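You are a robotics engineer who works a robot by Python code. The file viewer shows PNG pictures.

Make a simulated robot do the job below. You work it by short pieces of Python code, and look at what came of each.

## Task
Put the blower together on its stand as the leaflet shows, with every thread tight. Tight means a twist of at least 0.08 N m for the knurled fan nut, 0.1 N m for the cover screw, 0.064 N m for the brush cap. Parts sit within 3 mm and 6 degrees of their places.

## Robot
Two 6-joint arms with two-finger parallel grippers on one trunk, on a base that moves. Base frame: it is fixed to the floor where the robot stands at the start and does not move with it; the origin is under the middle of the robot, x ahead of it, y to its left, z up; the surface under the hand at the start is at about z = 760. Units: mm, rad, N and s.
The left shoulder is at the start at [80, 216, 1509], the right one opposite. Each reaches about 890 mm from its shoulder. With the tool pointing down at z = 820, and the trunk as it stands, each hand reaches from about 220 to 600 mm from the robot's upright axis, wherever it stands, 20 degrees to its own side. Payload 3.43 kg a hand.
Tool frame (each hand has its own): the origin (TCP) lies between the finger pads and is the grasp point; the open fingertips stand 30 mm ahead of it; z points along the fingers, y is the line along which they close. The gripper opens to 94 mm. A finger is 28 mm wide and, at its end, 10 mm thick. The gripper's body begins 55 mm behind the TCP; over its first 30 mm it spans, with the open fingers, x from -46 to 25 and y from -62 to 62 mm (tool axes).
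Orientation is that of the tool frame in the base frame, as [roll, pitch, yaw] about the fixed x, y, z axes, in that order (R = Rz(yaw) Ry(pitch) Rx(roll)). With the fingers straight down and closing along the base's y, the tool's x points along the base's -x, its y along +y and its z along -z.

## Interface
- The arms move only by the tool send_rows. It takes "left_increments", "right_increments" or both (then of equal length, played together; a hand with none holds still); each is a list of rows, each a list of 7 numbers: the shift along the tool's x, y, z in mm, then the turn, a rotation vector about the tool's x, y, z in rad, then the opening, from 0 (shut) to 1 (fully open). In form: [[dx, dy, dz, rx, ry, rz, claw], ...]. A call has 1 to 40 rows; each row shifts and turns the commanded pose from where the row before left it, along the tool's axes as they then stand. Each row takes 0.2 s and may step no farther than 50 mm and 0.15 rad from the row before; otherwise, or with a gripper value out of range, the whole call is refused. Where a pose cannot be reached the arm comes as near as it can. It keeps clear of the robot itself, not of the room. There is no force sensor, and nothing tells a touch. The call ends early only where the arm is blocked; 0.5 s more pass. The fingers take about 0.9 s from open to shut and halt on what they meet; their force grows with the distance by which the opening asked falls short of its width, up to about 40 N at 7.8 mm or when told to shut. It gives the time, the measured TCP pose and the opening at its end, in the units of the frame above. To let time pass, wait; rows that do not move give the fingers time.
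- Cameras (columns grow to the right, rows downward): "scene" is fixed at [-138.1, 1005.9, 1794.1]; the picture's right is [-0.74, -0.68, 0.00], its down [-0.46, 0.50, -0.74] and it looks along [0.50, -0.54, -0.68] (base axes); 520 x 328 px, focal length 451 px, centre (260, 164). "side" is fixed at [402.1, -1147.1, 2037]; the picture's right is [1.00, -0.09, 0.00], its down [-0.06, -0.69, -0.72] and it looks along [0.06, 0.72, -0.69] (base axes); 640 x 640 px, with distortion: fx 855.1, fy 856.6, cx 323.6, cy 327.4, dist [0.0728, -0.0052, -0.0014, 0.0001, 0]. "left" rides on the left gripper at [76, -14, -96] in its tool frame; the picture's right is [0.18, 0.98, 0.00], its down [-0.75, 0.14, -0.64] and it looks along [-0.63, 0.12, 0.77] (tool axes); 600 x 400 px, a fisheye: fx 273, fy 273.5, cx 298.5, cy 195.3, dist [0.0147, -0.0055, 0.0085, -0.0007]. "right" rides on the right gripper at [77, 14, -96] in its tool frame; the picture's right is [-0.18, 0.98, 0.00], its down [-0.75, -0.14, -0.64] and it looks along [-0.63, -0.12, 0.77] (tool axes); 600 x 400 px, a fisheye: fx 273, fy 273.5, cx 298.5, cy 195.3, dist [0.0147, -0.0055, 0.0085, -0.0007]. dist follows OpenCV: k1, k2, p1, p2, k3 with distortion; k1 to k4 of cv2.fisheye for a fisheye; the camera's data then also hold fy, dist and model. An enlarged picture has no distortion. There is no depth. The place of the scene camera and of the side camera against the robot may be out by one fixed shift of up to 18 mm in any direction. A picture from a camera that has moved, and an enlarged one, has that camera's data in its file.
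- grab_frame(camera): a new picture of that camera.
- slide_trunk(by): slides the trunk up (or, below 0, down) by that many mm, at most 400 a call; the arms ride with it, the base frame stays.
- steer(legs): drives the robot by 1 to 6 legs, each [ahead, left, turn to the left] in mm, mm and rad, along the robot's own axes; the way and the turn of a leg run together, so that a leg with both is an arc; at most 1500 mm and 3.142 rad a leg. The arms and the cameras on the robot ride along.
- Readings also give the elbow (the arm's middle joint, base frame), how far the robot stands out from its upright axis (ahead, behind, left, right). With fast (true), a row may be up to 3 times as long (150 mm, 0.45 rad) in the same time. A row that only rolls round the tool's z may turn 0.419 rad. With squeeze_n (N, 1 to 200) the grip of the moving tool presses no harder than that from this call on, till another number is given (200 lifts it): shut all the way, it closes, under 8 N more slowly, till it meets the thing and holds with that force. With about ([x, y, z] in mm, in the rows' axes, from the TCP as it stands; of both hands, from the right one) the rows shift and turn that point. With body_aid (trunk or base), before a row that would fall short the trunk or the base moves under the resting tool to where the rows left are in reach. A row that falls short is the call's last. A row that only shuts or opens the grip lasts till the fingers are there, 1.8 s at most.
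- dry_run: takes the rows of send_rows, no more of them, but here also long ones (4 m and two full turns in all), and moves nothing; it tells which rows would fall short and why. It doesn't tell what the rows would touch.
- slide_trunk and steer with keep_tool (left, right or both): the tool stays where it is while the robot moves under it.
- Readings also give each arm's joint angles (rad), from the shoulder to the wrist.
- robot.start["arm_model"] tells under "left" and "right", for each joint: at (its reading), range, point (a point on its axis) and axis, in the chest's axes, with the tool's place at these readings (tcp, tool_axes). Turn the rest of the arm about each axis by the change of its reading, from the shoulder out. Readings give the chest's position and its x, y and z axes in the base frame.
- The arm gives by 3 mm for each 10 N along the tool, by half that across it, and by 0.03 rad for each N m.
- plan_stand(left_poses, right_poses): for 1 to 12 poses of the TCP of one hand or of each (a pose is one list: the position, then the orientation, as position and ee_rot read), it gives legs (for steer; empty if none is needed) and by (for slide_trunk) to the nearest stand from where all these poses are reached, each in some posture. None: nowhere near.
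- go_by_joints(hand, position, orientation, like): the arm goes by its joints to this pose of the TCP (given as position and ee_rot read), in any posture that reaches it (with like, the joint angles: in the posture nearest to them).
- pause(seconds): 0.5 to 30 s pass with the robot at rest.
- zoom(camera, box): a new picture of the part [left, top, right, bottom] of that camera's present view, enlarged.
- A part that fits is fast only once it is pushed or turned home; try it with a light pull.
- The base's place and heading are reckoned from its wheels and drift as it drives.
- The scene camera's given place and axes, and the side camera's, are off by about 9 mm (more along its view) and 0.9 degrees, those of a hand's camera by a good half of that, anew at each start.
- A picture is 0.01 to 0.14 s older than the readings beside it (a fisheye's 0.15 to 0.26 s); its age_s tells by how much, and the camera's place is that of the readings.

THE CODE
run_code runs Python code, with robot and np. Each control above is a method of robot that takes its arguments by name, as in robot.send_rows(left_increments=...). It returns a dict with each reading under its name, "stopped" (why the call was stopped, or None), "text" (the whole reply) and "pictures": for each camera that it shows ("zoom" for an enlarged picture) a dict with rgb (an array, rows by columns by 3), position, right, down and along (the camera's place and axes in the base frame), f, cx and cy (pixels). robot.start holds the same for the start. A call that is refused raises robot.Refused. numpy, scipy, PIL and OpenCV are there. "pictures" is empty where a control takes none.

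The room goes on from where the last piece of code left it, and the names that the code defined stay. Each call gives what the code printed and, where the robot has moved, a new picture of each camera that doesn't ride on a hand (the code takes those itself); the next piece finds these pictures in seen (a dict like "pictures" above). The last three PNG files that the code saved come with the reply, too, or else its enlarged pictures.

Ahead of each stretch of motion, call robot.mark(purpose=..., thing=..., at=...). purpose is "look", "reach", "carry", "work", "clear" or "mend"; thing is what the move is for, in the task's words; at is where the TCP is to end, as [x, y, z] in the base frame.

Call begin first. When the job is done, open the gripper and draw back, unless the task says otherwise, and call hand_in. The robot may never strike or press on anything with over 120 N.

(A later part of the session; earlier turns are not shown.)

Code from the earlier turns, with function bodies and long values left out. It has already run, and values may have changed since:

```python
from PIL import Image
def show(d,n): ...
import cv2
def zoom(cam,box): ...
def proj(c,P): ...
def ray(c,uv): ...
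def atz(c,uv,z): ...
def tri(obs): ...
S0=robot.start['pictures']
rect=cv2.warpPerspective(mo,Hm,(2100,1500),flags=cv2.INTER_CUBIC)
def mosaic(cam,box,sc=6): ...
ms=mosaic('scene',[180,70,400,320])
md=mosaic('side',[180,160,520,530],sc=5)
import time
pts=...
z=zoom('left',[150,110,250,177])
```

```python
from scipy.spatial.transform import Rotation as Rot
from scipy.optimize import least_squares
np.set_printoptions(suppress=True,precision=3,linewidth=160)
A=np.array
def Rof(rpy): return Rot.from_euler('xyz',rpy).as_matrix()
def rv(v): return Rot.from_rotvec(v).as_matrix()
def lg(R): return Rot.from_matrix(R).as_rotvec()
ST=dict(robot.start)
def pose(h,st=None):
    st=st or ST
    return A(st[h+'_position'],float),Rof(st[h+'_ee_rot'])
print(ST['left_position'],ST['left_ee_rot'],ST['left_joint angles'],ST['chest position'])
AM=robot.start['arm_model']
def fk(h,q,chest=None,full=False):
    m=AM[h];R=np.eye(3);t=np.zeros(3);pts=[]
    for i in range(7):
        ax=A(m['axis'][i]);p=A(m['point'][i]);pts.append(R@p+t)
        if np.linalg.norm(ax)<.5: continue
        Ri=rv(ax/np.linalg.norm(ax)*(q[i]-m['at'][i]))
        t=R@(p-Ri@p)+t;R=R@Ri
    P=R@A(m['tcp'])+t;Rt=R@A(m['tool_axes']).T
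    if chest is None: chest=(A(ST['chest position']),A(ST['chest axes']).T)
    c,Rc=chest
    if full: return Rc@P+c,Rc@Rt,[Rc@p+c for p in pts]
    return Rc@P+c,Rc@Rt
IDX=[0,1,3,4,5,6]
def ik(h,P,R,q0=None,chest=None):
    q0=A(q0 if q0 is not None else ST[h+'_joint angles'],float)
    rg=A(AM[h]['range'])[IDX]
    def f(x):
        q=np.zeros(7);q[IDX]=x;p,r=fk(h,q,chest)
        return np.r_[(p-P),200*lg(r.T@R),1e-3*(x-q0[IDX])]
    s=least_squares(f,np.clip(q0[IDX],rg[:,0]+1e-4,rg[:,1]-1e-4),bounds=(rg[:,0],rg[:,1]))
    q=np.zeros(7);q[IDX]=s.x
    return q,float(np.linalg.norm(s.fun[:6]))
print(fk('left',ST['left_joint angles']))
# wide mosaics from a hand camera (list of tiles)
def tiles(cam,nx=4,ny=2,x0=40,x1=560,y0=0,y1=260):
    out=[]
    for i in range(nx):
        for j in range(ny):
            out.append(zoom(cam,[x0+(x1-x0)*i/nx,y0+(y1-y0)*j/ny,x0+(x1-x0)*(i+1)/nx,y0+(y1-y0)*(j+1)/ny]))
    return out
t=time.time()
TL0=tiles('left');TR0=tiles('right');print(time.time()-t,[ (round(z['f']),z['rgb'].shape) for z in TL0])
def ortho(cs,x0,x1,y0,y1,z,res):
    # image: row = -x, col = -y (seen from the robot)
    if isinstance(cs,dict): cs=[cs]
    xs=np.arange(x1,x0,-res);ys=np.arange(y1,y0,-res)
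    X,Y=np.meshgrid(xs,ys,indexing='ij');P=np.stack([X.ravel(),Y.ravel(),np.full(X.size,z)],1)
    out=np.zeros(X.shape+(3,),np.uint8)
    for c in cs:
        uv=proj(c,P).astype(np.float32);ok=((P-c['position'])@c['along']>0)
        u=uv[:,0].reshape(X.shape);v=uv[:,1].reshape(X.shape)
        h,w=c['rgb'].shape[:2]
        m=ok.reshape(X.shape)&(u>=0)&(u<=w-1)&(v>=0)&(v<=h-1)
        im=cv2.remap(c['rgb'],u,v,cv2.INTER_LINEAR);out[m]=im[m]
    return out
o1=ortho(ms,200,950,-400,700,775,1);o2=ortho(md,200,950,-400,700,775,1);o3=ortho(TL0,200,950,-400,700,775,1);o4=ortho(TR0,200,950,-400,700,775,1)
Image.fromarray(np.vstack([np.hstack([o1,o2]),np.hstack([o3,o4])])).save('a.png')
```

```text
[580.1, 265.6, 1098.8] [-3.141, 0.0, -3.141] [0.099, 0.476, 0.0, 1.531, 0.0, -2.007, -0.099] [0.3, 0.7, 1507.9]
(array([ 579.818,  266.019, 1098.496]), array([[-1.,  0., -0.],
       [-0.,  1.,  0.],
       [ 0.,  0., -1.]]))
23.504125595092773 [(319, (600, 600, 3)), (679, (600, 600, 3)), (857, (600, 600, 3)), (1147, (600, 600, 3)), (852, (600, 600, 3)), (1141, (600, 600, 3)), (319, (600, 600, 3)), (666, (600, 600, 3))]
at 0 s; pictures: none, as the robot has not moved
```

View /workdir/runs/start0/a.png

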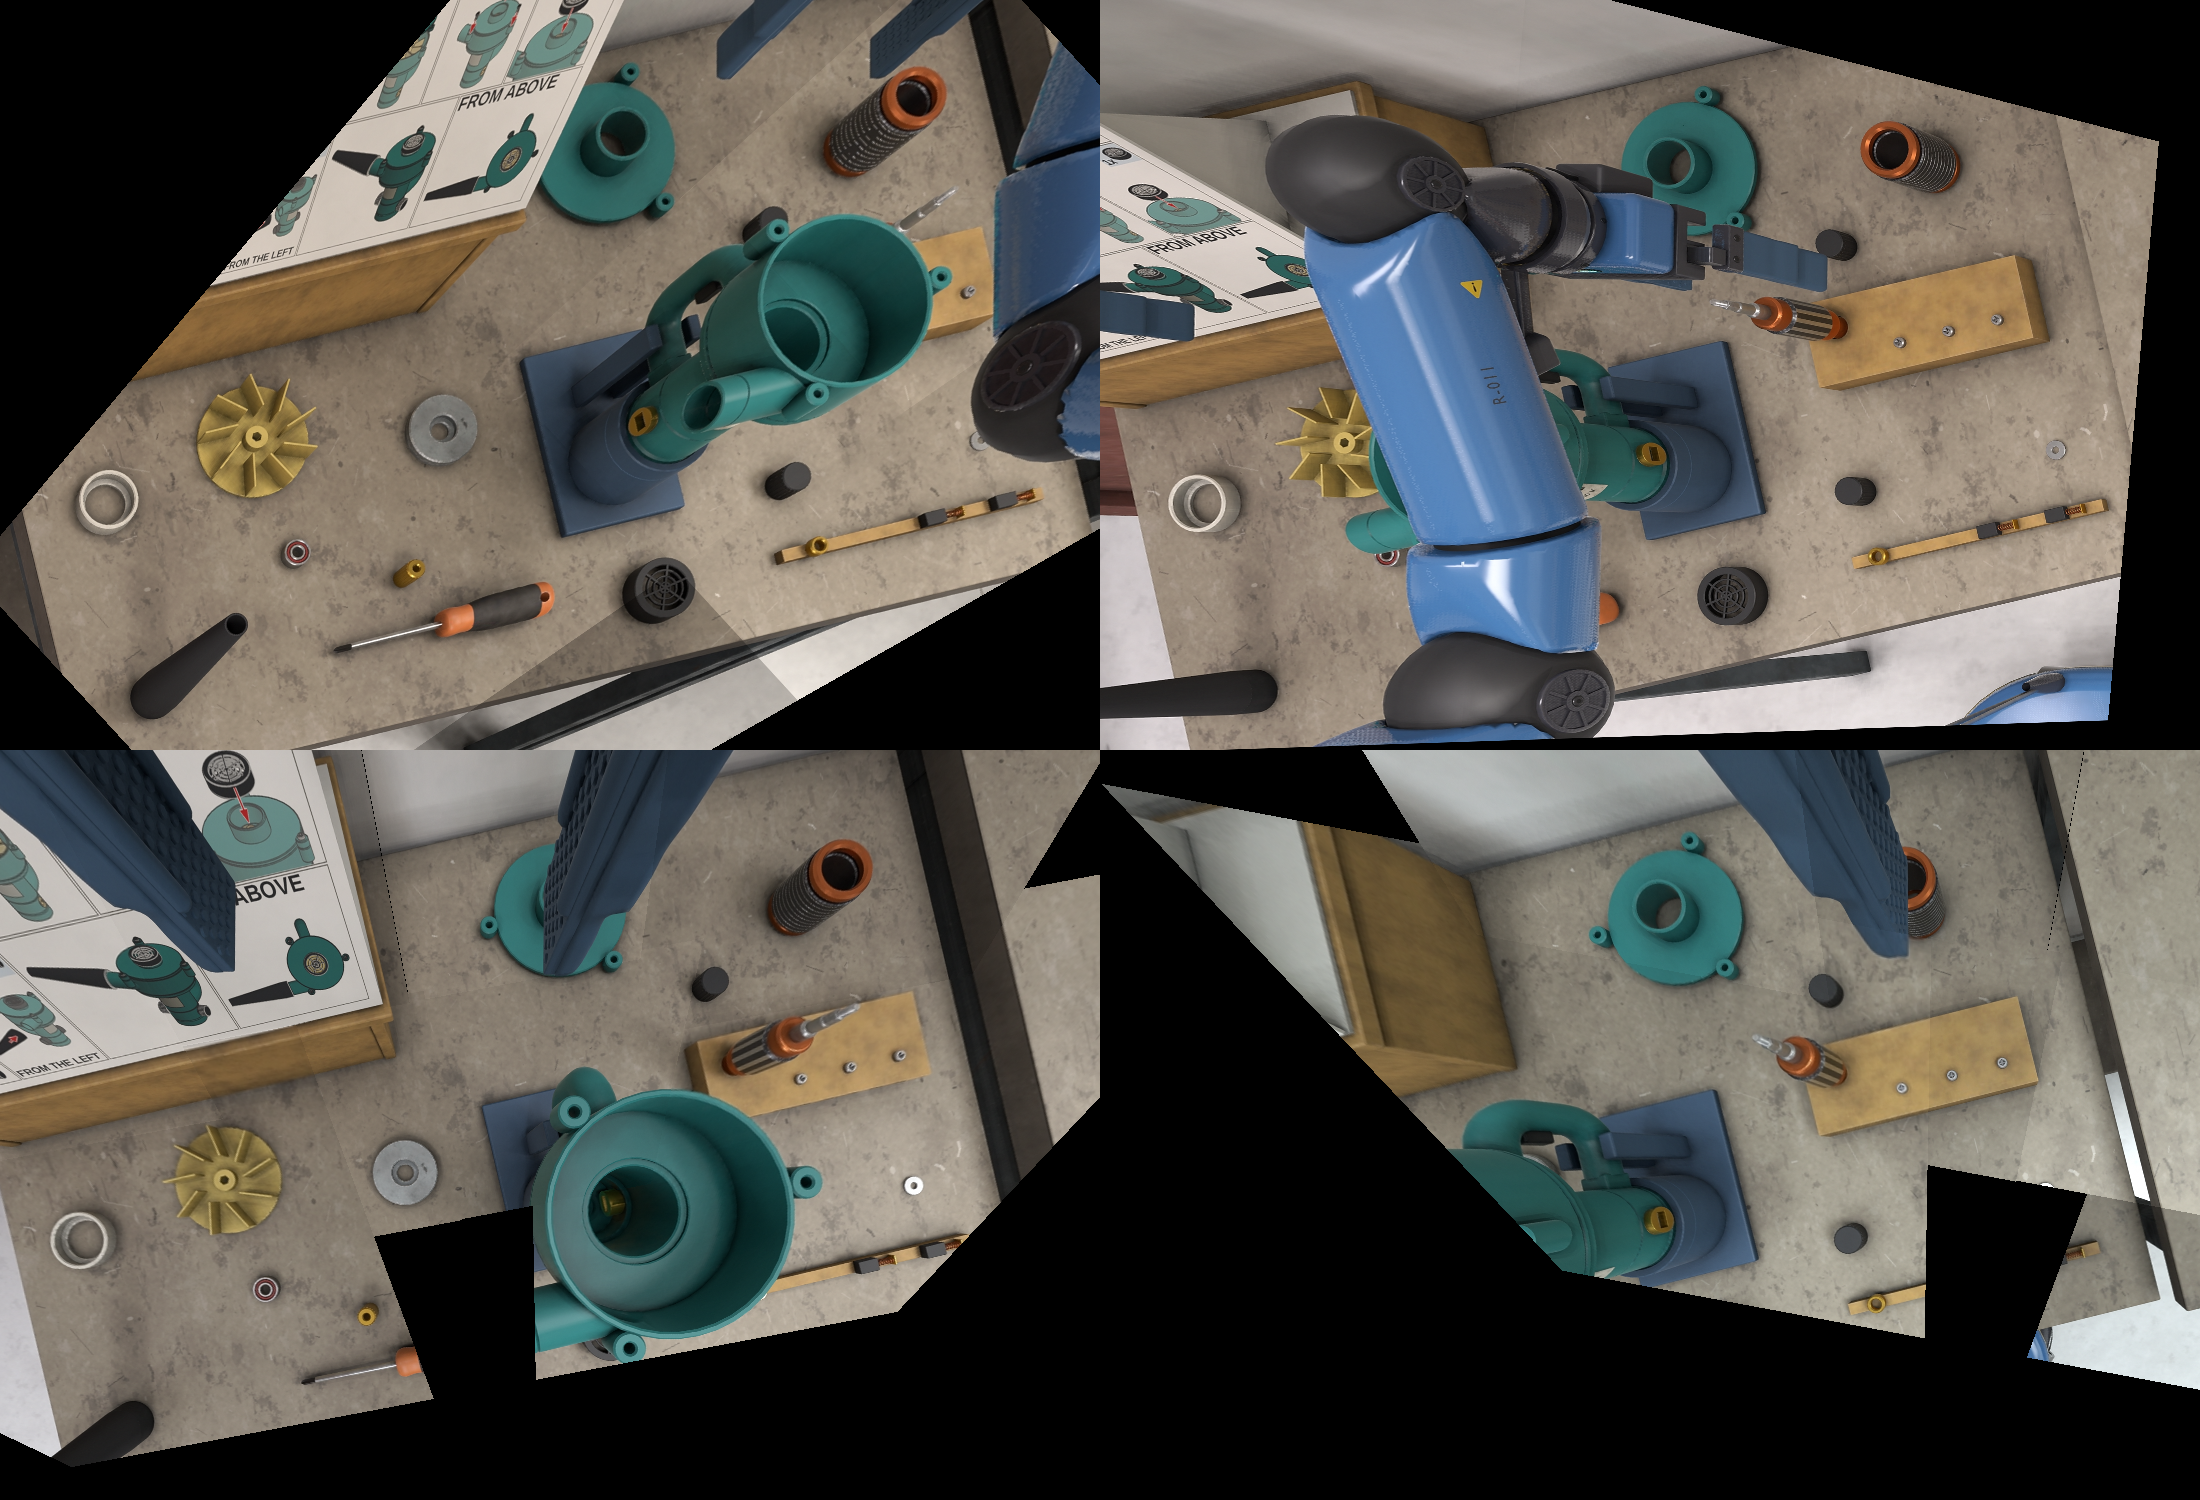

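```python
from PIL import ImageDraw
def camR(c): 
    R=np.stack([c['right'],c['down'],c['along']],1);u,s,v=np.linalg.svd(R);return u@v
def draw(c,polys,name=None,sc=1,col=(255,0,0),im=None):
    if im is None:
        im=Image.fromarray(c['rgb'])
        if sc!=1: im=im.resize((int(im.width*sc),int(im.height*sc)),Image.BICUBIC)
    d=ImageDraw.Draw(im)
    for P in polys:
        uv=(proj(c,P)+.5)*sc-.5
        if len(uv)==1:
            u,v=uv[0];d.line([u-5,v,u+5,v],fill=col);d.line([u,v-5,u,v+5],fill=col)
        else: d.line([tuple(x) for x in uv],fill=col)
    if name: im.save(name)
    return im
def fingers(P,R,w):
    out=[]
    for s in(-1,1):
        q=A([[-14,s*w/2,30],[14,s*w/2,30],[14,s*(w/2+10),30],[-14,s*(w/2+10),30],[-14,s*w/2,30],[-14,s*w/2,0],[14,s*w/2,0],[14,s*w/2,30]])
        out.append(q@R.T+P)
    return out
def nomcam(cam):
    if cam in('scene','side'): return S0[cam]
    return robot.grab_frame(camera=cam)['pictures'][cam]
def zat(cam,P,half,c0=None):
    c0=c0 or nomcam(cam)
    h,w=c0['rgb'].shape[:2]
    R=camR(c0);P=A(P,float)
    uv=proj(c0,[P+half*R[:,0],P-half*R[:,0],P+half*R[:,1],P-half*R[:,1]]);c=proj(c0,P)[0]
    r=max(np.ptp(uv[:,0]),np.ptp(uv[:,1]))/2
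    b=[max(0,c[0]-r),max(0,c[1]-r),min(w,c[0]+r),min(h,c[1]+r)]
    return zoom(cam,b)
def grid(ims,n,name):
    ims=[i if isinstance(i,Image.Image) else Image.fromarray(i['rgb'] if isinstance(i,dict) else i) for i in ims]
    w=max(i.width for i in ims);h=max(i.height for i in ims);m=(len(ims)+n-1)//n
    o=Image.new('RGB',(w*n,h*m))
    for k,i in enumerate(ims): o.paste(i,((k%n)*w,(k//n)*h))
    o.save(name)
ims=[];FZ={}
for cam,h in(('side','left'),('side','right'),('scene','left'),('scene','right')):
    P,R=pose(h);z=zat(cam,P+[0,0,-10],80);FZ[cam,h]=z;ims.append(draw(z,fingers(P,R,94)))
grid(ims,2,'a.png')
ims=[]
for h in('left','right'):
    P,R=pose(h)
    for s in(-1,1):
        z=zat(h,P+R@[0,s*52,22],30);FZ[h,s]=z;ims.append(draw(z,fingers(P,R,94)))
grid(ims,2,'b.png')
```

```text
at 0 s; pictures: a.png, b.png
```

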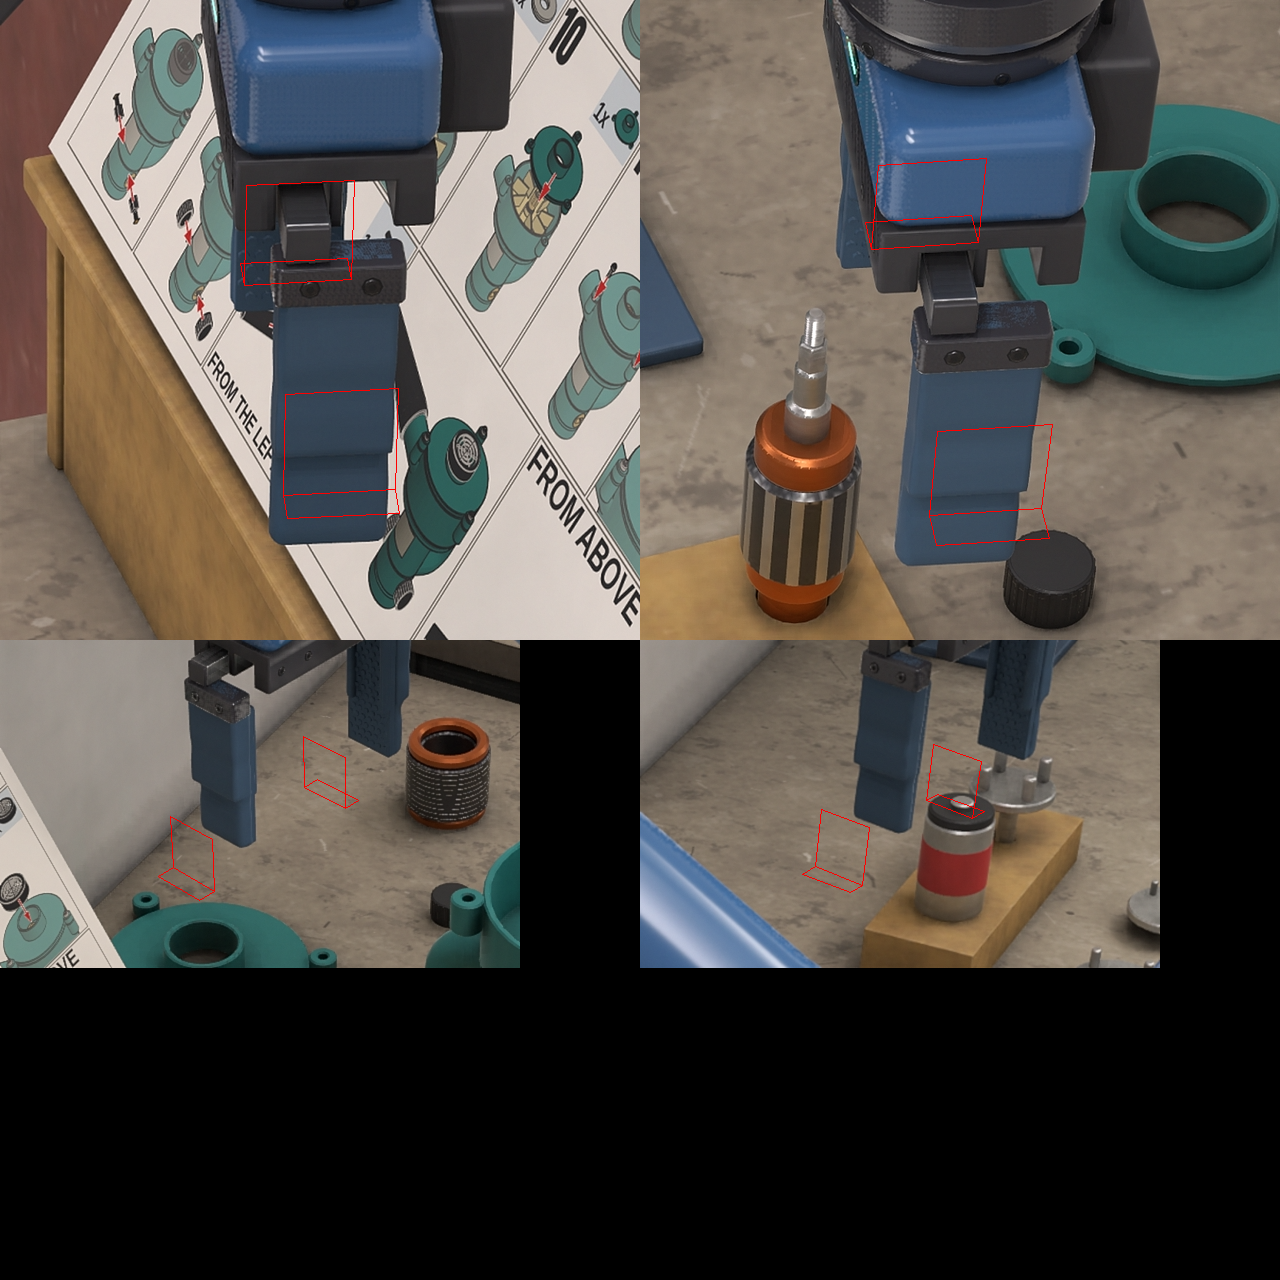

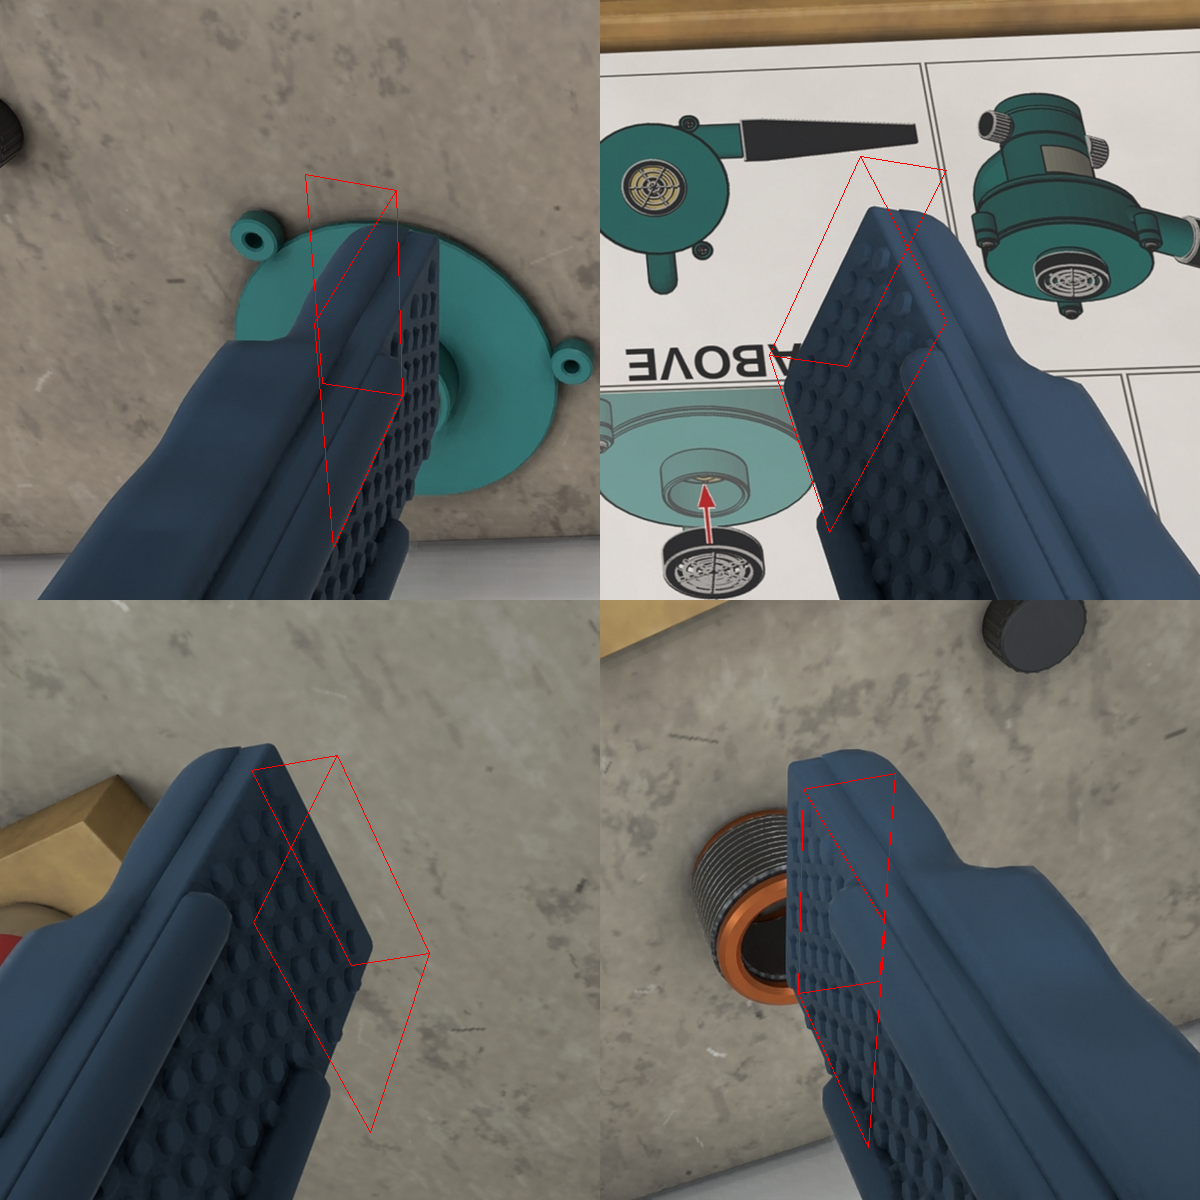

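```python
src=r'''
RES=0.5;OX0,OX1,OY0,OY1=200,950,-420,720
CAL={k:np.zeros(6) for k in('scene','side','left','right')}
ZT=[765.]
VIEWS=[]   # dict(cam, tiles, R (nominal cam), p, d (view noise), obs {kp: dir in cam frame})
def applyd(R,p,d): return R@rv(d[3:]), p+R@d[:3]
def vpose(v,cal=None,d=None):
    cal=CAL[v['cam']] if cal is None else cal
    R,p=v['R'],v['p']
    if v['cam'] in('left','right'):
        d=v['d'] if d is None else d
        Rt,pt=v['Rt'],v['pt'];dR=rv(d[3:])
        R=dR@R;p=pt+d[:3]+dR@(p-pt)
    return applyd(R,p,cal)
def fix(c,cam,v=None):
    if v is None: R,p=applyd(camR(c),c['position'],CAL[cam])
    else: R,p=vpose(v)
    o=dict(c);o.update(position=p,right=R[:,0],down=R[:,1],along=R[:,2]);o['raw']=c;o['cam']=cam
    return o
def hp(im):
    g=im.astype(np.float32).mean(2);valid=(im.max(2)>0).astype(np.float32)
    g=np.log(g+8);a=cv2.GaussianBlur(g,(0,0),1.1);b=cv2.GaussianBlur(g,(0,0),7)
    return np.clip(a-b,-.25,.25)
def vortho(v,box=None):
    box=box or (OX0,OX1,OY0,OY1)
    return ortho([fix(t,v['cam'],v) for t in v['tiles']],*box,ZT[0],RES)
def px2w(u,v): return np.array([OX1-v*RES,OY1-u*RES,ZT[0]])
def w2px(P): return (OY1-P[1])/RES,(OX1-P[0])/RES
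def mkview(cam,tl):
    v=dict(cam=cam,tiles=tl,R=camR(tl[0]),p=tl[0]['position'].copy(),d=np.zeros(6),obs={})
    if cam in('left','right'):
        Rm,pm=MOUNT[cam];v['Rt']=v['R']@Rm.T;v['pt']=v['p']-v['Rt']@pm
    return v
def todir(v,P):
    R,p=vpose(v);d=R.T@(P-p);return d/np.linalg.norm(d)
KP=[];PH=22
def tmask(im):
    f=cv2.GaussianBlur(im.astype(np.float32),(0,0),2);s=f.sum(2)+1e-3
    r=f[...,0]/s;b=f[...,2]/s
    c=(r-b>0.025)&(r-b<0.11)&(s>250)&(s<620)
    m0=np.median((r-b)[c]);g=f[...,1]/s;g0=np.median(g[c])
    c&=(abs(r-b-m0)<0.025)&(abs(g-g0)<0.012)
    c=cv2.morphologyEx(c.astype(np.uint8),cv2.MORPH_CLOSE,np.ones((7,7),np.uint8))
    return cv2.erode(c,np.ones((2*PH+9,2*PH+9),np.uint8))
def addkp(v,o,nmax=500,mind=26):
    h=hp(o);m=tmask(o)
    for k in KP:
        u,w=w2px(k['P']);cv2.circle(m,(int(u),int(w)),mind,0,-1)
    ps=cv2.goodFeaturesToTrack(h,nmax,0.02,mind,mask=m,blockSize=15)
    if ps is None: return 0
    for u,w in ps[:,0].astype(int):
        if min(u,w)<PH+1 or u>h.shape[1]-PH-2 or w>h.shape[0]-PH-2: continue
        P=px2w(u,w);KP.append(dict(P=P,t=h[w-PH:w+PH+1,u-PH:u+PH+1].copy(),src=v));v['obs'][len(KP)-1]=todir(v,P)
    return len(ps)
def match(v,o,sr,thr=0.6):
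    h=hp(o);valid=o.max(2)>0;n=0;sh=[]
    for i,k in enumerate(KP):
        if k['src'] is v: continue
        v['obs'].pop(i,None)
        u,w=[int(round(x)) for x in w2px(k['P'])]
        a,b,c,d=max(0,w-PH-sr),min(h.shape[0],w+PH+sr+1),max(0,u-PH-sr),min(h.shape[1],u+PH+sr+1)
        if b-a<2*PH+4 or d-c<2*PH+4 or not valid[a:b,c:d].any(): continue
        m=cv2.matchTemplate(h[a:b,c:d],k['t'],cv2.TM_CCOEFF_NORMED)
        _,mx,_,(x,y)=cv2.minMaxLoc(m)
        if mx<thr or x==0 or y==0 or x==m.shape[1]-1 or y==m.shape[0]-1: continue
        if not valid[a+y:a+y+2*PH+1,c+x:c+x+2*PH+1].all(): continue
        dx=(m[y,x-1]-m[y,x+1])/(2*(m[y,x-1]-2*m[y,x]+m[y,x+1]));dy=(m[y-1,x]-m[y+1,x])/(2*(m[y-1,x]-2*m[y,x]+m[y+1,x]))
        P=px2w(c+x+PH+dx,a+y+PH+dy);v['obs'][i]=todir(v,P);n+=1;sh.append(P-k['P'])
    return n,(np.median(sh,0) if n else None)
FOBS=[]  # (view seeing, dir in cam frame, view of the hand, point in tool frame, sigma)
POBS={}  # name -> list of (view, dir, sigma)
def ba(verbose=True,sp=0.35,sr=0.0012,views=None):
    VS=views or VIEWS
    cams=['scene','side','left','right'];hv=[v for v in VS if v['cam'] in('left','right')]
    cnt=np.zeros(len(KP),int)
    for v in VS:
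        v['_i']=np.array(sorted(v['obs']),int);v['_d']=np.array([v['obs'][i] for i in v['_i']]).reshape(-1,3);cnt[v['_i']]+=1
    allidx=np.concatenate([v['_i'] for v in VS]);W=np.ones(len(allidx))
    x0=np.r_[np.concatenate([CAL[c] for c in cams]),ZT[0],np.concatenate([v['d'] for v in hv])]
    def setx(x):
        for i,c in enumerate(cams): CAL[c]=x[6*i:6*i+6].copy()
        ZT[0]=x[24]
        for i,v in enumerate(hv): v['d']=x[25+6*i:31+6*i].copy()
    def tab():
        Q=[]
        for v in VS:
            R,p=v['_pose']=vpose(v);D=v['_d']@R.T;Q.append(p[:2]+D[:,:2]*((ZT[0]-p[2])/D[:,2])[:,None])
        Q=np.concatenate(Q);sw=np.bincount(allidx,W,len(KP))+1e-9
        M=np.stack([np.bincount(allidx,W*Q[:,j],len(KP))/sw for j in(0,1)],1)
        return Q-M[allidx],M
    def f(x):
        setx(x);e,M=tab();r=[(e*np.sqrt(W)[:,None]/0.35).ravel()]
        for (v,d,hvw,q,s) in FOBS:
            R,p=vpose(v);P=hvw['pt']+hvw['d'][:3]+rv(hvw['d'][3:])@hvw['Rt']@q
            r.append(np.cross(P-p,R@d)/s)
        for k,L in POBS.items():
            Am=np.zeros((3,3));b=np.zeros(3);T=[]
            for v,d,s in L:
                R,p=vpose(v);D=R@d;Mm=(np.eye(3)-np.outer(D,D))/s**2;Am+=Mm;b+=Mm@p;T.append((p,D,s))
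            P=np.linalg.solve(Am,b)
            for p,D,s in T: r.append(np.cross(P-p,D)/s)
        for c in cams:
            r.append(CAL[c]/(np.r_[[14]*3,[.012]*3] if c in('scene','side') else np.r_[[4]*3,[.007]*3]))
        for v in hv: r.append(v['d']/np.r_[[sp]*3,[sr]*3])
        return np.concatenate(r)
    sc=np.r_[np.tile([1,1,1,1e-3,1e-3,1e-3],4),1,np.tile([1,1,1,1e-3,1e-3,1e-3],len(hv))]
    for it,cc in enumerate([4,1.5,.6,.4,.4]):
        s=least_squares(f,x0,x_scale=sc,max_nfev=4,method='trf');x0=s.x;setx(x0)
        for j in range(3):
            e,M=tab();n=np.linalg.norm(e,axis=1);W[:]=1/(1+(n/cc)**2)**2+1e-6
    e,M=tab();n=np.linalg.norm(e,axis=1)
    for i,k in enumerate(KP):
        if cnt[i]: k['P']=np.r_[M[i],ZT[0]]
    cov=np.linalg.inv(s.jac.T@s.jac);sd=np.sqrt(np.diag(cov))
    if verbose:
        for i,c in enumerate(cams): print(c,CAL[c][:3].round(2),(CAL[c][3:]*1e3).round(1),'sd',sd[6*i:6*i+3].round(2),(sd[6*i+3:6*i+6]*1e3).round(1))
        print('zt',round(ZT[0],2),sd[24].round(2));o=0
        for v in VS:
            m=len(v['_i']);k=cnt[v['_i']]>1
            print(v['cam'],v.get('name',''),k.sum(),np.median(n[o:o+m][k]).round(2) if k.any() else None,v['d'][:3].round(2),(v['d'][3:]*1e3).round(1));o+=m
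    return s
'''
open('calib.py','w').write(src);exec(src)
MOUNT={}
for h,tl in(('left',TL0),('right',TR0)):
    P,R=pose(h);c=tl[0];print(R.T@(c['position']-P),'\n',R.T@camR(c))
    MOUNT[h]=(R.T@camR(c),R.T@(c['position']-P))
```

```text
[ 75.908 -14.012 -96.292] 
 [[ 0.184 -0.754 -0.631]
 [ 0.983  0.14   0.119]
 [-0.002 -0.642  0.767]]
[ 77.178  14.066 -96.408] 
 [[-0.185 -0.753 -0.632]
 [ 0.983 -0.143 -0.118]
 [-0.001 -0.643  0.766]]
at 0 s; pictures: none, as the robot has not moved
```

```python
def mkmount(s,pm):
    a=np.radians(10.6)*s;t=np.radians(40)
    r=A([np.sin(a),np.cos(a),0]);hx=A([-np.cos(a),np.sin(a),0]);al=hx*np.sin(t)+A([0,0,np.cos(t)]);dn=np.cross(al,r)
    return np.stack([r,dn,al],1),A(pm)
MOUNT={'left':mkmount(1,[75.95,-14.1,-96.3]),'right':mkmount(-1,[77.2,14.2,-96.4])}
print(MOUNT)
vside=mkview('side',[md]);vscene=mkview('scene',[ms]);vl0=mkview('left',TL0);vr0=mkview('right',TR0)
print(vl0['pt'],lg(vl0['Rt']@pose('left')[1].T),vr0['pt'],lg(vr0['Rt']@pose('right')[1].T))
VIEWS[:]=[vside,vscene,vl0,vr0];KP.clear();FOBS.clear()
def cdir(c,uv):
    c=c.get('raw',c);return camR(c).T@ray(c,uv)
for v,z,hv,q,uv,s in [
 (vl0,FZ['left',-1],vl0,[14,-47,30],(439,236),.5),(vl0,FZ['left',-1],vl0,[-14,-47,30],(438,427),1),
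 (vl0,FZ['left',1],vl0,[14,47,30],(271,206),.5),(vl0,FZ['left',1],vl0,[-14,47,30],(183,384),1),
 (vr0,FZ['right',-1],vr0,[14,-47,30],(273,143),.5),(vr0,FZ['right',-1],vr0,[-14,-47,30],(374,350),1),
 (vr0,FZ['right',1],vr0,[14,47,30],(189,161),.5),(vr0,FZ['right',1],vr0,[-14,47,30],(186,386),1),
 (vside,FZ['side','left'],vl0,[0,-56,30],(326,542),1),(vside,FZ['side','left'],vl0,[14,47,30],(231,310),1),
 (vside,FZ['side','right'],vr0,[0,-56,30],(314,562),1),(vside,FZ['side','right'],vr0,[14,47,30],(197,268),1),
 (vscene,FZ['scene','left'],vl0,[0,-47,30],(368,108),1),(vscene,FZ['scene','left'],vl0,[0,56,30],(223,199),1),
 (vscene,FZ['scene','right'],vr0,[0,-47,30],(363,112),1.5),(vscene,FZ['scene','right'],vr0,[0,56,30],(238,187),1.5)]:
    FOBS.append((v,cdir(z,uv),hv,A(q,float),s))
for rnd,sr_ in enumerate([70,16]):
    KP.clear()
    for v in VIEWS: v['obs']={}
    O={id(v):vortho(v) for v in VIEWS}
    for v in (vside,vscene,vl0): print('kp',addkp(v,O[id(v)]))
    for v in VIEWS: print(match(v,O[id(v)],sr_,0.62))
    s=ba()
for (v,d,hvw,q,s_) in FOBS:
    R,p=vpose(v);P=hvw['pt']+hvw['d'][:3]+rv(hvw['d'][3:])@hvw['Rt']@q;print(v['cam'],q,np.linalg.norm(np.cross(P-p,R@d)).round(2))
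```

```text
{'left': (array([[ 0.184, -0.753, -0.632],
       [ 0.983,  0.141,  0.118],
       [ 0.   , -0.643,  0.766]]), array([ 75.95, -14.1 , -96.3 ])), 'right': (array([[-0.184, -0.753, -0.632],
       [ 0.983, -0.141, -0.118],
       [ 0.   , -0.643,  0.766]]), array([ 77.2,  14.2, -96.4]))}
[ 580.015  265.793 1098.707] [ 0.001  0.001 -0.   ] [ 622.794 -225.548 1099.688] [ 0.001  0.    -0.001]
kp 500
kp 355
kp 222
(163, array([-12.208,   9.783,   0.   ]))
(249, array([  4.682, -24.632,   0.   ]))
(341, array([12.481, 24.18 ,  0.   ]))
(369, array([1.229, 5.665, 0.   ]))
scene [-14.36  15.32   8.32] [-6.7 -5.5  1.2] sd [1.62 0.66 1.82] [0.2 0.9 0.9]
side [12.56  4.59 -3.26] [  5.8  -3.6 -10.9] sd [1.55 0.54 2.02] [0.2 0.9 0.9]
left [-3.32 -3.19 -7.22] [ 1.9  3.3 -7.4] sd [0.36 0.32 0.48] [1.2 1.4 1.5]
right [4.34 0.96 6.87] [ 2.1 -1.5  7.1] sd [0.36 0.34 0.49] [1.2 1.4 1.5]
zt 758.78 0.66
side  617 0.05 [0. 0. 0.] [0. 0. 0.]
scene  368 0.07 [0. 0. 0.] [0. 0. 0.]
left  504 0.06 [ 0.05 -0.17  0.14] [-0.1  0.   0.3]
right  369 0.08 [-0.06  0.16 -0.13] [ 0.1  0.1 -0.2]
kp 500
kp 260
kp 275
(106, array([-0.007, -0.004,  0.   ]))
(398, array([0.  , 0.01, 0.  ]))
(469, array([-0.006, -0.   ,  0.   ]))
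(343, array([-0.003,  0.004,  0.   ]))
scene [-14.59  15.43   8.39] [-6.7 -5.4  1.1] sd [1.6  0.62 1.81] [0.2 0.9 0.9]
side [12.57  4.73 -3.14] [  5.8  -3.6 -10.9] sd [1.54 0.52 2.01] [0.2 0.9 0.9]
left [-3.33 -3.18 -7.26] [ 1.9  3.3 -7.4] sd [0.36 0.32 0.48] [1.2 1.4 1.5]
right [4.32 0.98 6.9 ] [ 2.2 -1.4  7.1] sd [0.36 0.33 0.48] [1.2 1.4 1.5]
zt 758.81 0.66
side  549 0.03 [0. 0. 0.] [0. 0. 0.]
scene  580 0.04 [0. 0. 0.] [0. 0. 0.]
left  651 0.04 [ 0.05 -0.16  0.15] [-0.1  0.   0.3]
right  343 0.06 [-0.06  0.16 -0.13] [ 0.1  0.1 -0.2]
left [ 14. -47.  30.] 0.82
left [-14. -47.  30.] 0.83
left [14. 47. 30.] 0.71
left [-14.  47.  30.] 0.68
right [ 14. -47.  30.] 0.28
right [-14. -47.  30.] 0.37
right [14. 47. 30.] 0.62
right [-14.  47.  30.] 0.91
side [  0. -56.  30.] 1.01
side [14. 47. 30.] 0.43
side [  0. -56.  30.] 1.35
side [14. 47. 30.] 0.92
scene [  0. -47.  30.] 0.67
scene [ 0. 56. 30.] 1.33
scene [  0. -47.  30.] 2.06
scene [ 0. 56. 30.] 2.3
at 0 s; pictures: none, as the robot has not moved
```

```python
Ms=fix(ms,'scene');Md=fix(md,'side')
for k,(a,b) in pts.items():
    P,e=tri([(Ms,a),(Md,b)]);print(k,P.round(1),np.round(e,1))
CUR={'left':vl0,'right':vr0}
_nom={}
def curcam(cam):
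    if cam in('scene','side'): return fix(S0[cam],cam)
    key=(cam,ST['time_s'])
    if key not in _nom: _nom[key]=robot.grab_frame(camera=cam)['pictures'][cam]
    return fixh(_nom[key],cam)
def fixh(c,cam):
    v=CUR.get(cam)
    if v is not None and np.allclose(v['p'],c['position'],atol=1e-6): return fix(c,cam,v)
    return fix(c,cam)
def Z(cam,P,half):
    z=zat(cam,P,half,curcam(cam))
    return fixh(z,cam) if cam in('left','right') else fix(z,cam)
def circ(C,r,n=(0,0,1),N=73,a0=0,a1=2*np.pi):
    n=A(n,float)/np.linalg.norm(n);u=np.cross([0,1,0] if abs(n[2])>.9 else [0,0,1],n);u/=np.linalg.norm(u);w=np.cross(n,u)
    t=np.linspace(a0,a1,N);return A(C,float)+r*(np.outer(np.cos(t),u)+np.outer(np.sin(t),w))
def samp(g,uv):
    return cv2.remap(g,uv[...,0].astype(np.float32),uv[...,1].astype(np.float32),cv2.INTER_LINEAR,borderMode=cv2.BORDER_REPLICATE)
def edges(c,pts3,srmm,pol=0,sig=1.0):
    g=cv2.GaussianBlur(c['rgb'].astype(np.float32),(0,0),sig)
    uv=proj(c,pts3);t=np.gradient(uv,axis=0);t/=np.linalg.norm(t,axis=1)[:,None]+1e-9;nn=np.stack([t[:,1],-t[:,0]],1)
    if np.mean(np.sum(nn*(uv-uv.mean(0)),1))<0: nn=-nn
    ppm=c['f']/((pts3.mean(0)-c['position'])@c['along']);sr=max(2,srmm*ppm)
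    s=np.arange(-sr-.5,sr+.51,.25);pr=samp(g,uv[:,None]+s[None,:,None]*nn[:,None])
    d=pr[:,4:]-pr[:,:-4];s=s[2:-2]
    m=np.linalg.norm(d,axis=2)
    if pol: m=m*(d.sum(2)*pol>0)
    j=m.argmax(1);w=m.max(1);e=uv+s[j][:,None]*nn
    h,wd=g.shape[:2];ok=(e[:,0]>1)&(e[:,0]<wd-2)&(e[:,1]>1)&(e[:,1]<h-2)&(j>0)&(j<len(s)-1)&(w>2)
    return e,nn,w,ok,ppm
def fitc(cs,C,r,n=(0,0,1),free='xyzr',srs=(2,1,.5),pol=0,arcs=None,verbose=True):
    if isinstance(cs,dict): cs=[cs]
    x=np.r_[C,r,0,0].astype(float);fi=['xyzrab'.index(k) for k in free];n=A(n,float)
    arcs=arcs or [(0,360)]*len(cs);pols=pol if isinstance(pol,list) else [pol]*len(cs)
    e1=np.cross([0,1,0] if abs(n[2])>.9 else [0,0,1],n);e1/=np.linalg.norm(e1);e2=np.cross(n,e1)
    def cc(x,a): return circ(x[:3],x[3],n+x[4]*e1+x[5]*e2,121,*np.radians(a))
    for sr in srs:
        E=[edges(c,cc(x,a),sr,p) for c,a,p in zip(cs,arcs,pols)]
        def f(y):
            xx=x.copy();xx[fi]=y
            return np.concatenate([(np.sum((proj(c,cc(xx,a))-e)*nn,1)/ppm)[ok] for c,a,(e,nn,w,ok,ppm) in zip(cs,arcs,E)])
        s=least_squares(f,x[fi],loss='cauchy',f_scale=sr/5);x[fi]=s.x
    if verbose: print('C',x[:3].round(2),'r',x[3].round(2),'tilt',x[4:].round(3) if 'a' in free else '', 'res',np.median(abs(s.fun)).round(3),'inl',(abs(s.fun)<.2).sum(),'/',121*len(cs))
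    return x[:3].copy(),x[3],n+x[4]*e1+x[5]*e2
zs=Z('scene',[500,85,930],55);zl=Z('left',[500,85,930],110)
zs=mosaic('scene',[270,90,345,175]);zs=fix(zs,'scene')
Image.fromarray(zs['rgb']).resize((900,1020),Image.BICUBIC).save('a.png');show(zl,'b.png')
```

```text
stator_top [ 799.4 -111.5  815.8] [0. 0.]
shaft_top [630.8 -34.8 907.7] [0.2 0.2]
capA_top [467.8 -42.6 775.1] [0.4 0.4]
grille [360.9  80.9 774.1] [0.7 0.7]
spacer [402.8 -70.  772.7] [0.2 0.2]
fan_hub [512.2 475.1 768.5] [0.2 0.2]
ring [449.7 619.9 772.9] [0. 0.]
nozzle_top [259.3 572.9 919.2] [0.2 0.2]
cover_top [793.  132.5 786.8] [0. 0.]
bearing [398.1 434.  768. ] [1.1 1.1]
washer [ 512.  -240.3  759.8] [0.4 0.4]
screw3 [ 639.5 -197.3  785.8] [0. 0.]
standc1 [445.9  54.4 765.1] [0.5 0.5]
standc2 [417.4 169.1 765.4] [0.8 0.8]
brushpl [ 453.7 -277.7  773. ] [1. 1.]
cover_ear [740.   79.4 770.5] [0.1 0.1]
cover_ear2 [866.9 113.2 771.7] [0.4 0.4]
at 0 s; pictures: a.png, b.png
```

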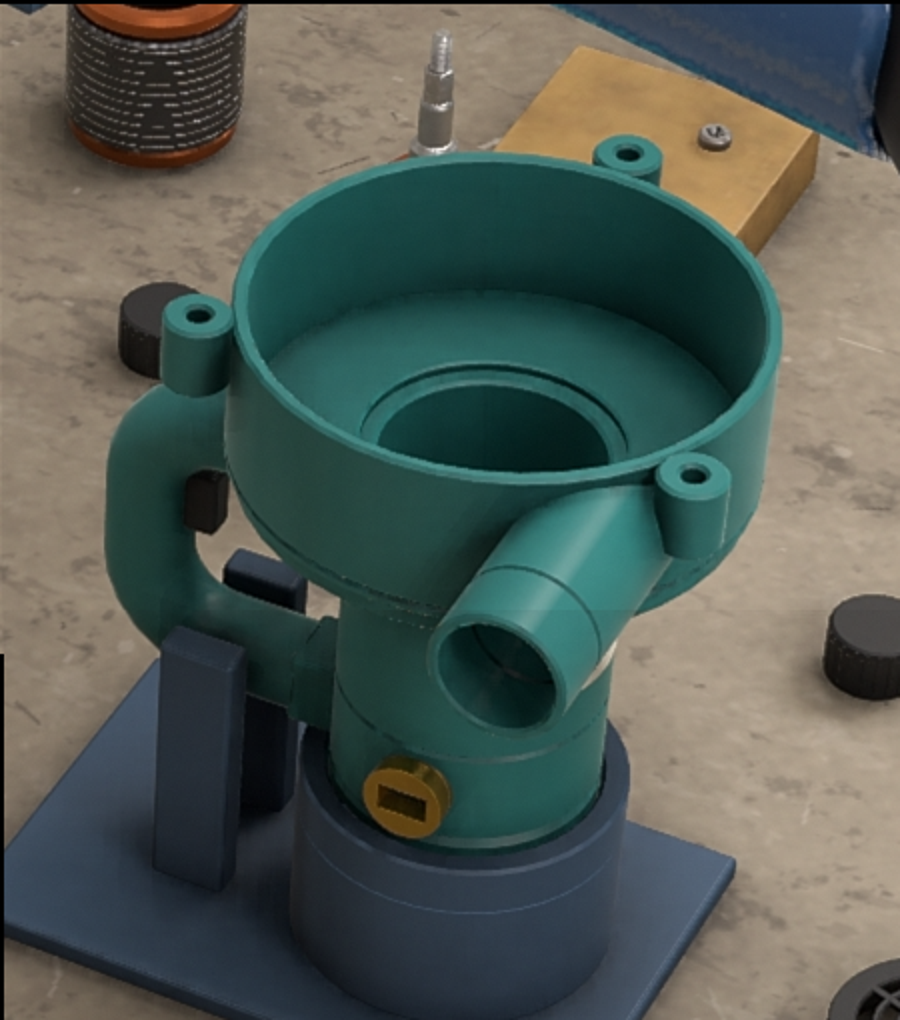

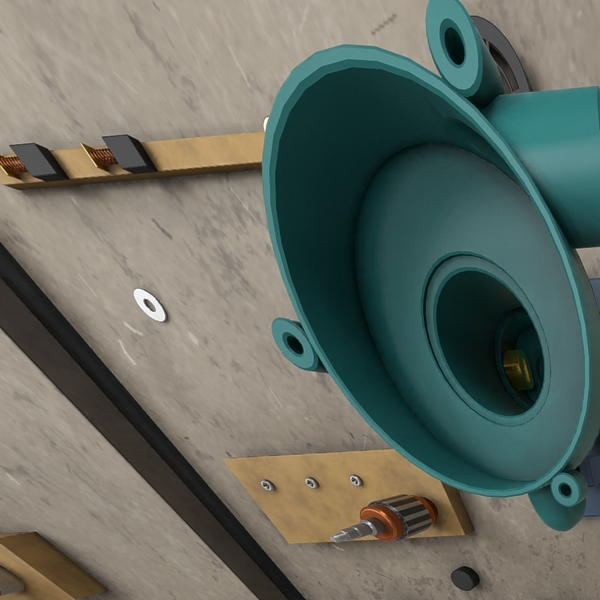

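```python
def virt(cs,P,half,N=600,up=None):
    if isinstance(cs,dict): cs=[cs]
    c=cs[0];al=A(P,float)-c['position'];D=np.linalg.norm(al);al/=D
    dn=c['down'] if up is None else -A(up,float)
    r=np.cross(dn,al);r/=np.linalg.norm(r);dn=np.cross(al,r);f=N/2*D/half
    o=dict(position=c['position'],right=r,down=dn,along=al,f=f,cx=N/2-.5,cy=N/2-.5)
    u,v=np.meshgrid(np.arange(N),np.arange(N));d=((u-o['cx'])/f)[...,None]*r+((v-o['cy'])/f)[...,None]*dn+al
    out=np.zeros((N,N,3),np.uint8)
    for c in cs:
        uv=proj(c,c['position']+d.reshape(-1,3)*100).reshape(N,N,2).astype(np.float32);h,w=c['rgb'].shape[:2]
        m=(uv[...,0]>=0)&(uv[...,0]<=w-1)&(uv[...,1]>=0)&(uv[...,1]<=h-1)&(d@c['along']>0)
        out[m]=cv2.remap(c['rgb'],uv[...,0],uv[...,1],cv2.INTER_CUBIC)[m]
    o['rgb']=out;o['cam']=cs[0].get('cam');o['srcs']=cs
    return o
def V(cam,P,half,N=600,up=None,n=1):
    c0=curcam(cam);P=A(P,float);h,w=c0['rgb'].shape[:2]
    o=virt(c0,P,half,N,up);cs=[]
    for i in range(n):
        for j in range(n):
            g=[(N*(i+a)/n,N*(j+b)/n) for a in(0,.5,1) for b in(0,.5,1)]
            uv=proj(c0,[c0['position']+100*ray(o,q) for q in g]);lo=np.maximum(uv.min(0)-1,0);hi=np.minimum(uv.max(0)+1,[w,h])
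            if (hi-lo).min()<3: continue
            try: z=zoom(cam,[*lo,*hi])
            except robot.Refused as e: continue
            cs.append(fixh(z,cam) if cam in('left','right') else fix(z,cam))
    return virt([c0]+cs,P,half,N,up)
def gam(c,g=.6):
    o=dict(c);o['rgb']=(255*(c['rgb']/255.)**g).astype(np.uint8);return o
ears=[tri([(zs,(a[0]/2-.25,a[1]/2-.25)),(zl,b)]) for a,b in(((198,315),(567,489)),((629,152),(294,344)),((694,475),(455,44)))]
print(ears)
HC=np.mean([e[0] for e in ears],0);print(HC,[np.linalg.norm(e[0]-HC) for e in ears])
vl=V('left',HC-[0,0,20],95,900,up=[1,0,0],n=2)
c1=fitc([zs,vl],HC,64,srs=(1.5,.7,.4));c2=fitc([zs,vl],HC,67,srs=(1.5,.7,.4))
draw(gam(vl),[circ(*c1),circ(*c2)],'a.png')
```

```text
[(array([542.778, 179.981, 972.622]), [0.12040348606864947, 0.12040348606884507]), (array([506.473,  52.423, 971.947]), [0.28106026873362405, 0.2810602687336171]), (array([415.452, 147.898, 971.651]), [0.268493031388145, 0.26849303138816294])]
[488.234 126.768 972.073] [np.float64(76.20366183173971), np.float64(76.54874036025468), np.float64(75.78882798903192)]
C [488.82 126.01 970.91] r 63.89 tilt  res 0.118 inl 142 / 242
C [488.81 126.05 970.91] r 67.92 tilt  res 0.091 inl 125 / 242
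at 0 s; pictures: a.png
```

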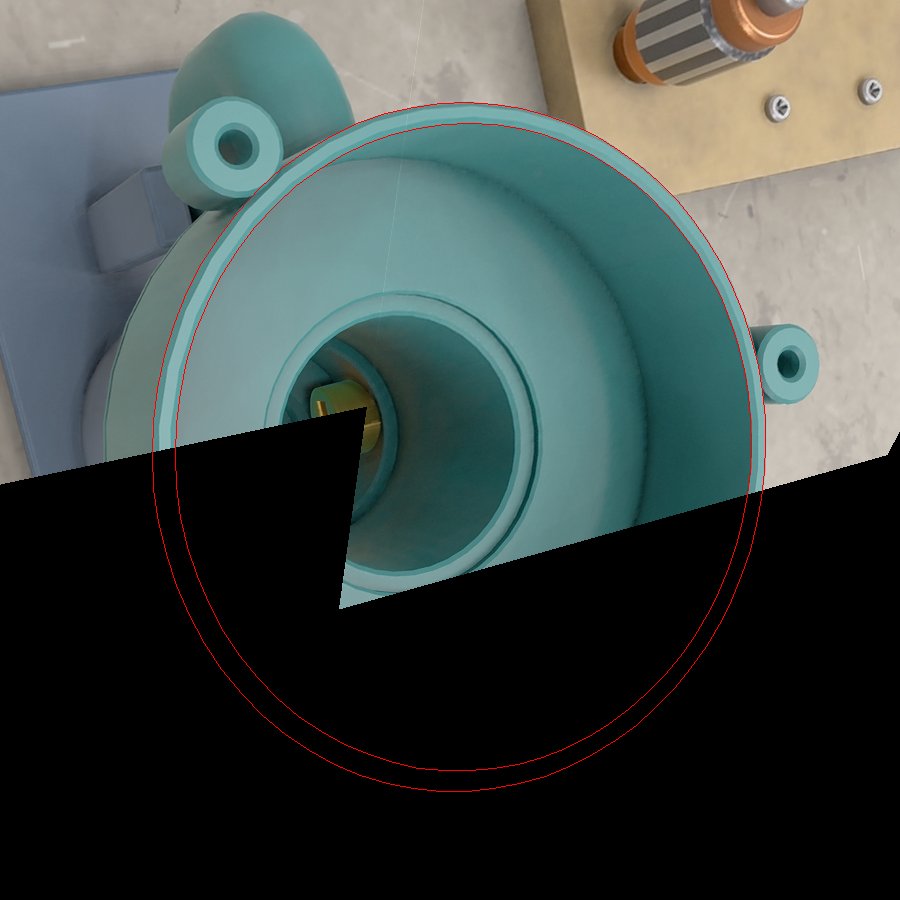

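```python
vl=virt([zl]+vl['srcs'][1:],HC-[0,0,20],95,900,up=[1,0,0])
HC=A([488.8,126.0,971.0])
def zr(c,uv1,uv2,C=None):
    # two rays touching the same circle about the vertical axis through C on opposite sides
    C=HC if C is None else C
    f=lambda z:np.linalg.norm((atz(c,uv1,z)-C)[:2])-np.linalg.norm((atz(c,uv2,z)-C)[:2])
    zz=np.arange(760,1000,.1);z=zz[np.argmin([abs(f(z)) for z in zz])]
    return round(z,1),round(np.linalg.norm((atz(c,uv1,z)-C)[:2]),2)
print(zr(vl,(265,430),(539,440)),zr(vl,(281,430),(519,440)))
z,r=zr(vl,(265,430),(539,440));c3=fitc([zs,vl],[*HC[:2],z],r,srs=(1,.5,.3))
z,r=zr(vl,(281,430),(519,440));c4=fitc([zs,vl],[*HC[:2],z],r,srs=(1,.5,.3))
for z in range(820,900,5): print(z,np.linalg.norm((atz(vl,(398,425),z)-HC)[:2]).round(1),end='; ')
draw(gam(vl),[circ(*c3),circ(*c4)],'a.png')
ims=[]
for P,hf in(([799.4,-111.5,790],45),([630.8,-34.8,850],75),([449.7,620,768],40)):
    for cam in('side','scene','left'):
        ims.append(gam(V(cam,P,hf,500,up=[0,0,1]),.8))
grid(ims,3,'b.png');IM=ims
```

```text
(np.float64(929.3), np.float64(34.09)) (np.float64(927.2), np.float64(29.8))
C [488.65 126.32 928.88] r 34.31 tilt  res 0.11 inl 138 / 242
C [488.81 126.01 925.65] r 29.4 tilt  res 0.054 inl 175 / 242
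820 45.4; 825 43.2; 830 41.0; 835 38.8; 840 36.6; 845 34.5; 850 32.3; 855 30.1; 860 27.9; 865 25.8; 870 23.6; 875 21.4; 880 19.3; 885 17.2; 890 15.0; 895 12.9;
at 0 s; pictures: a.png, b.png
```

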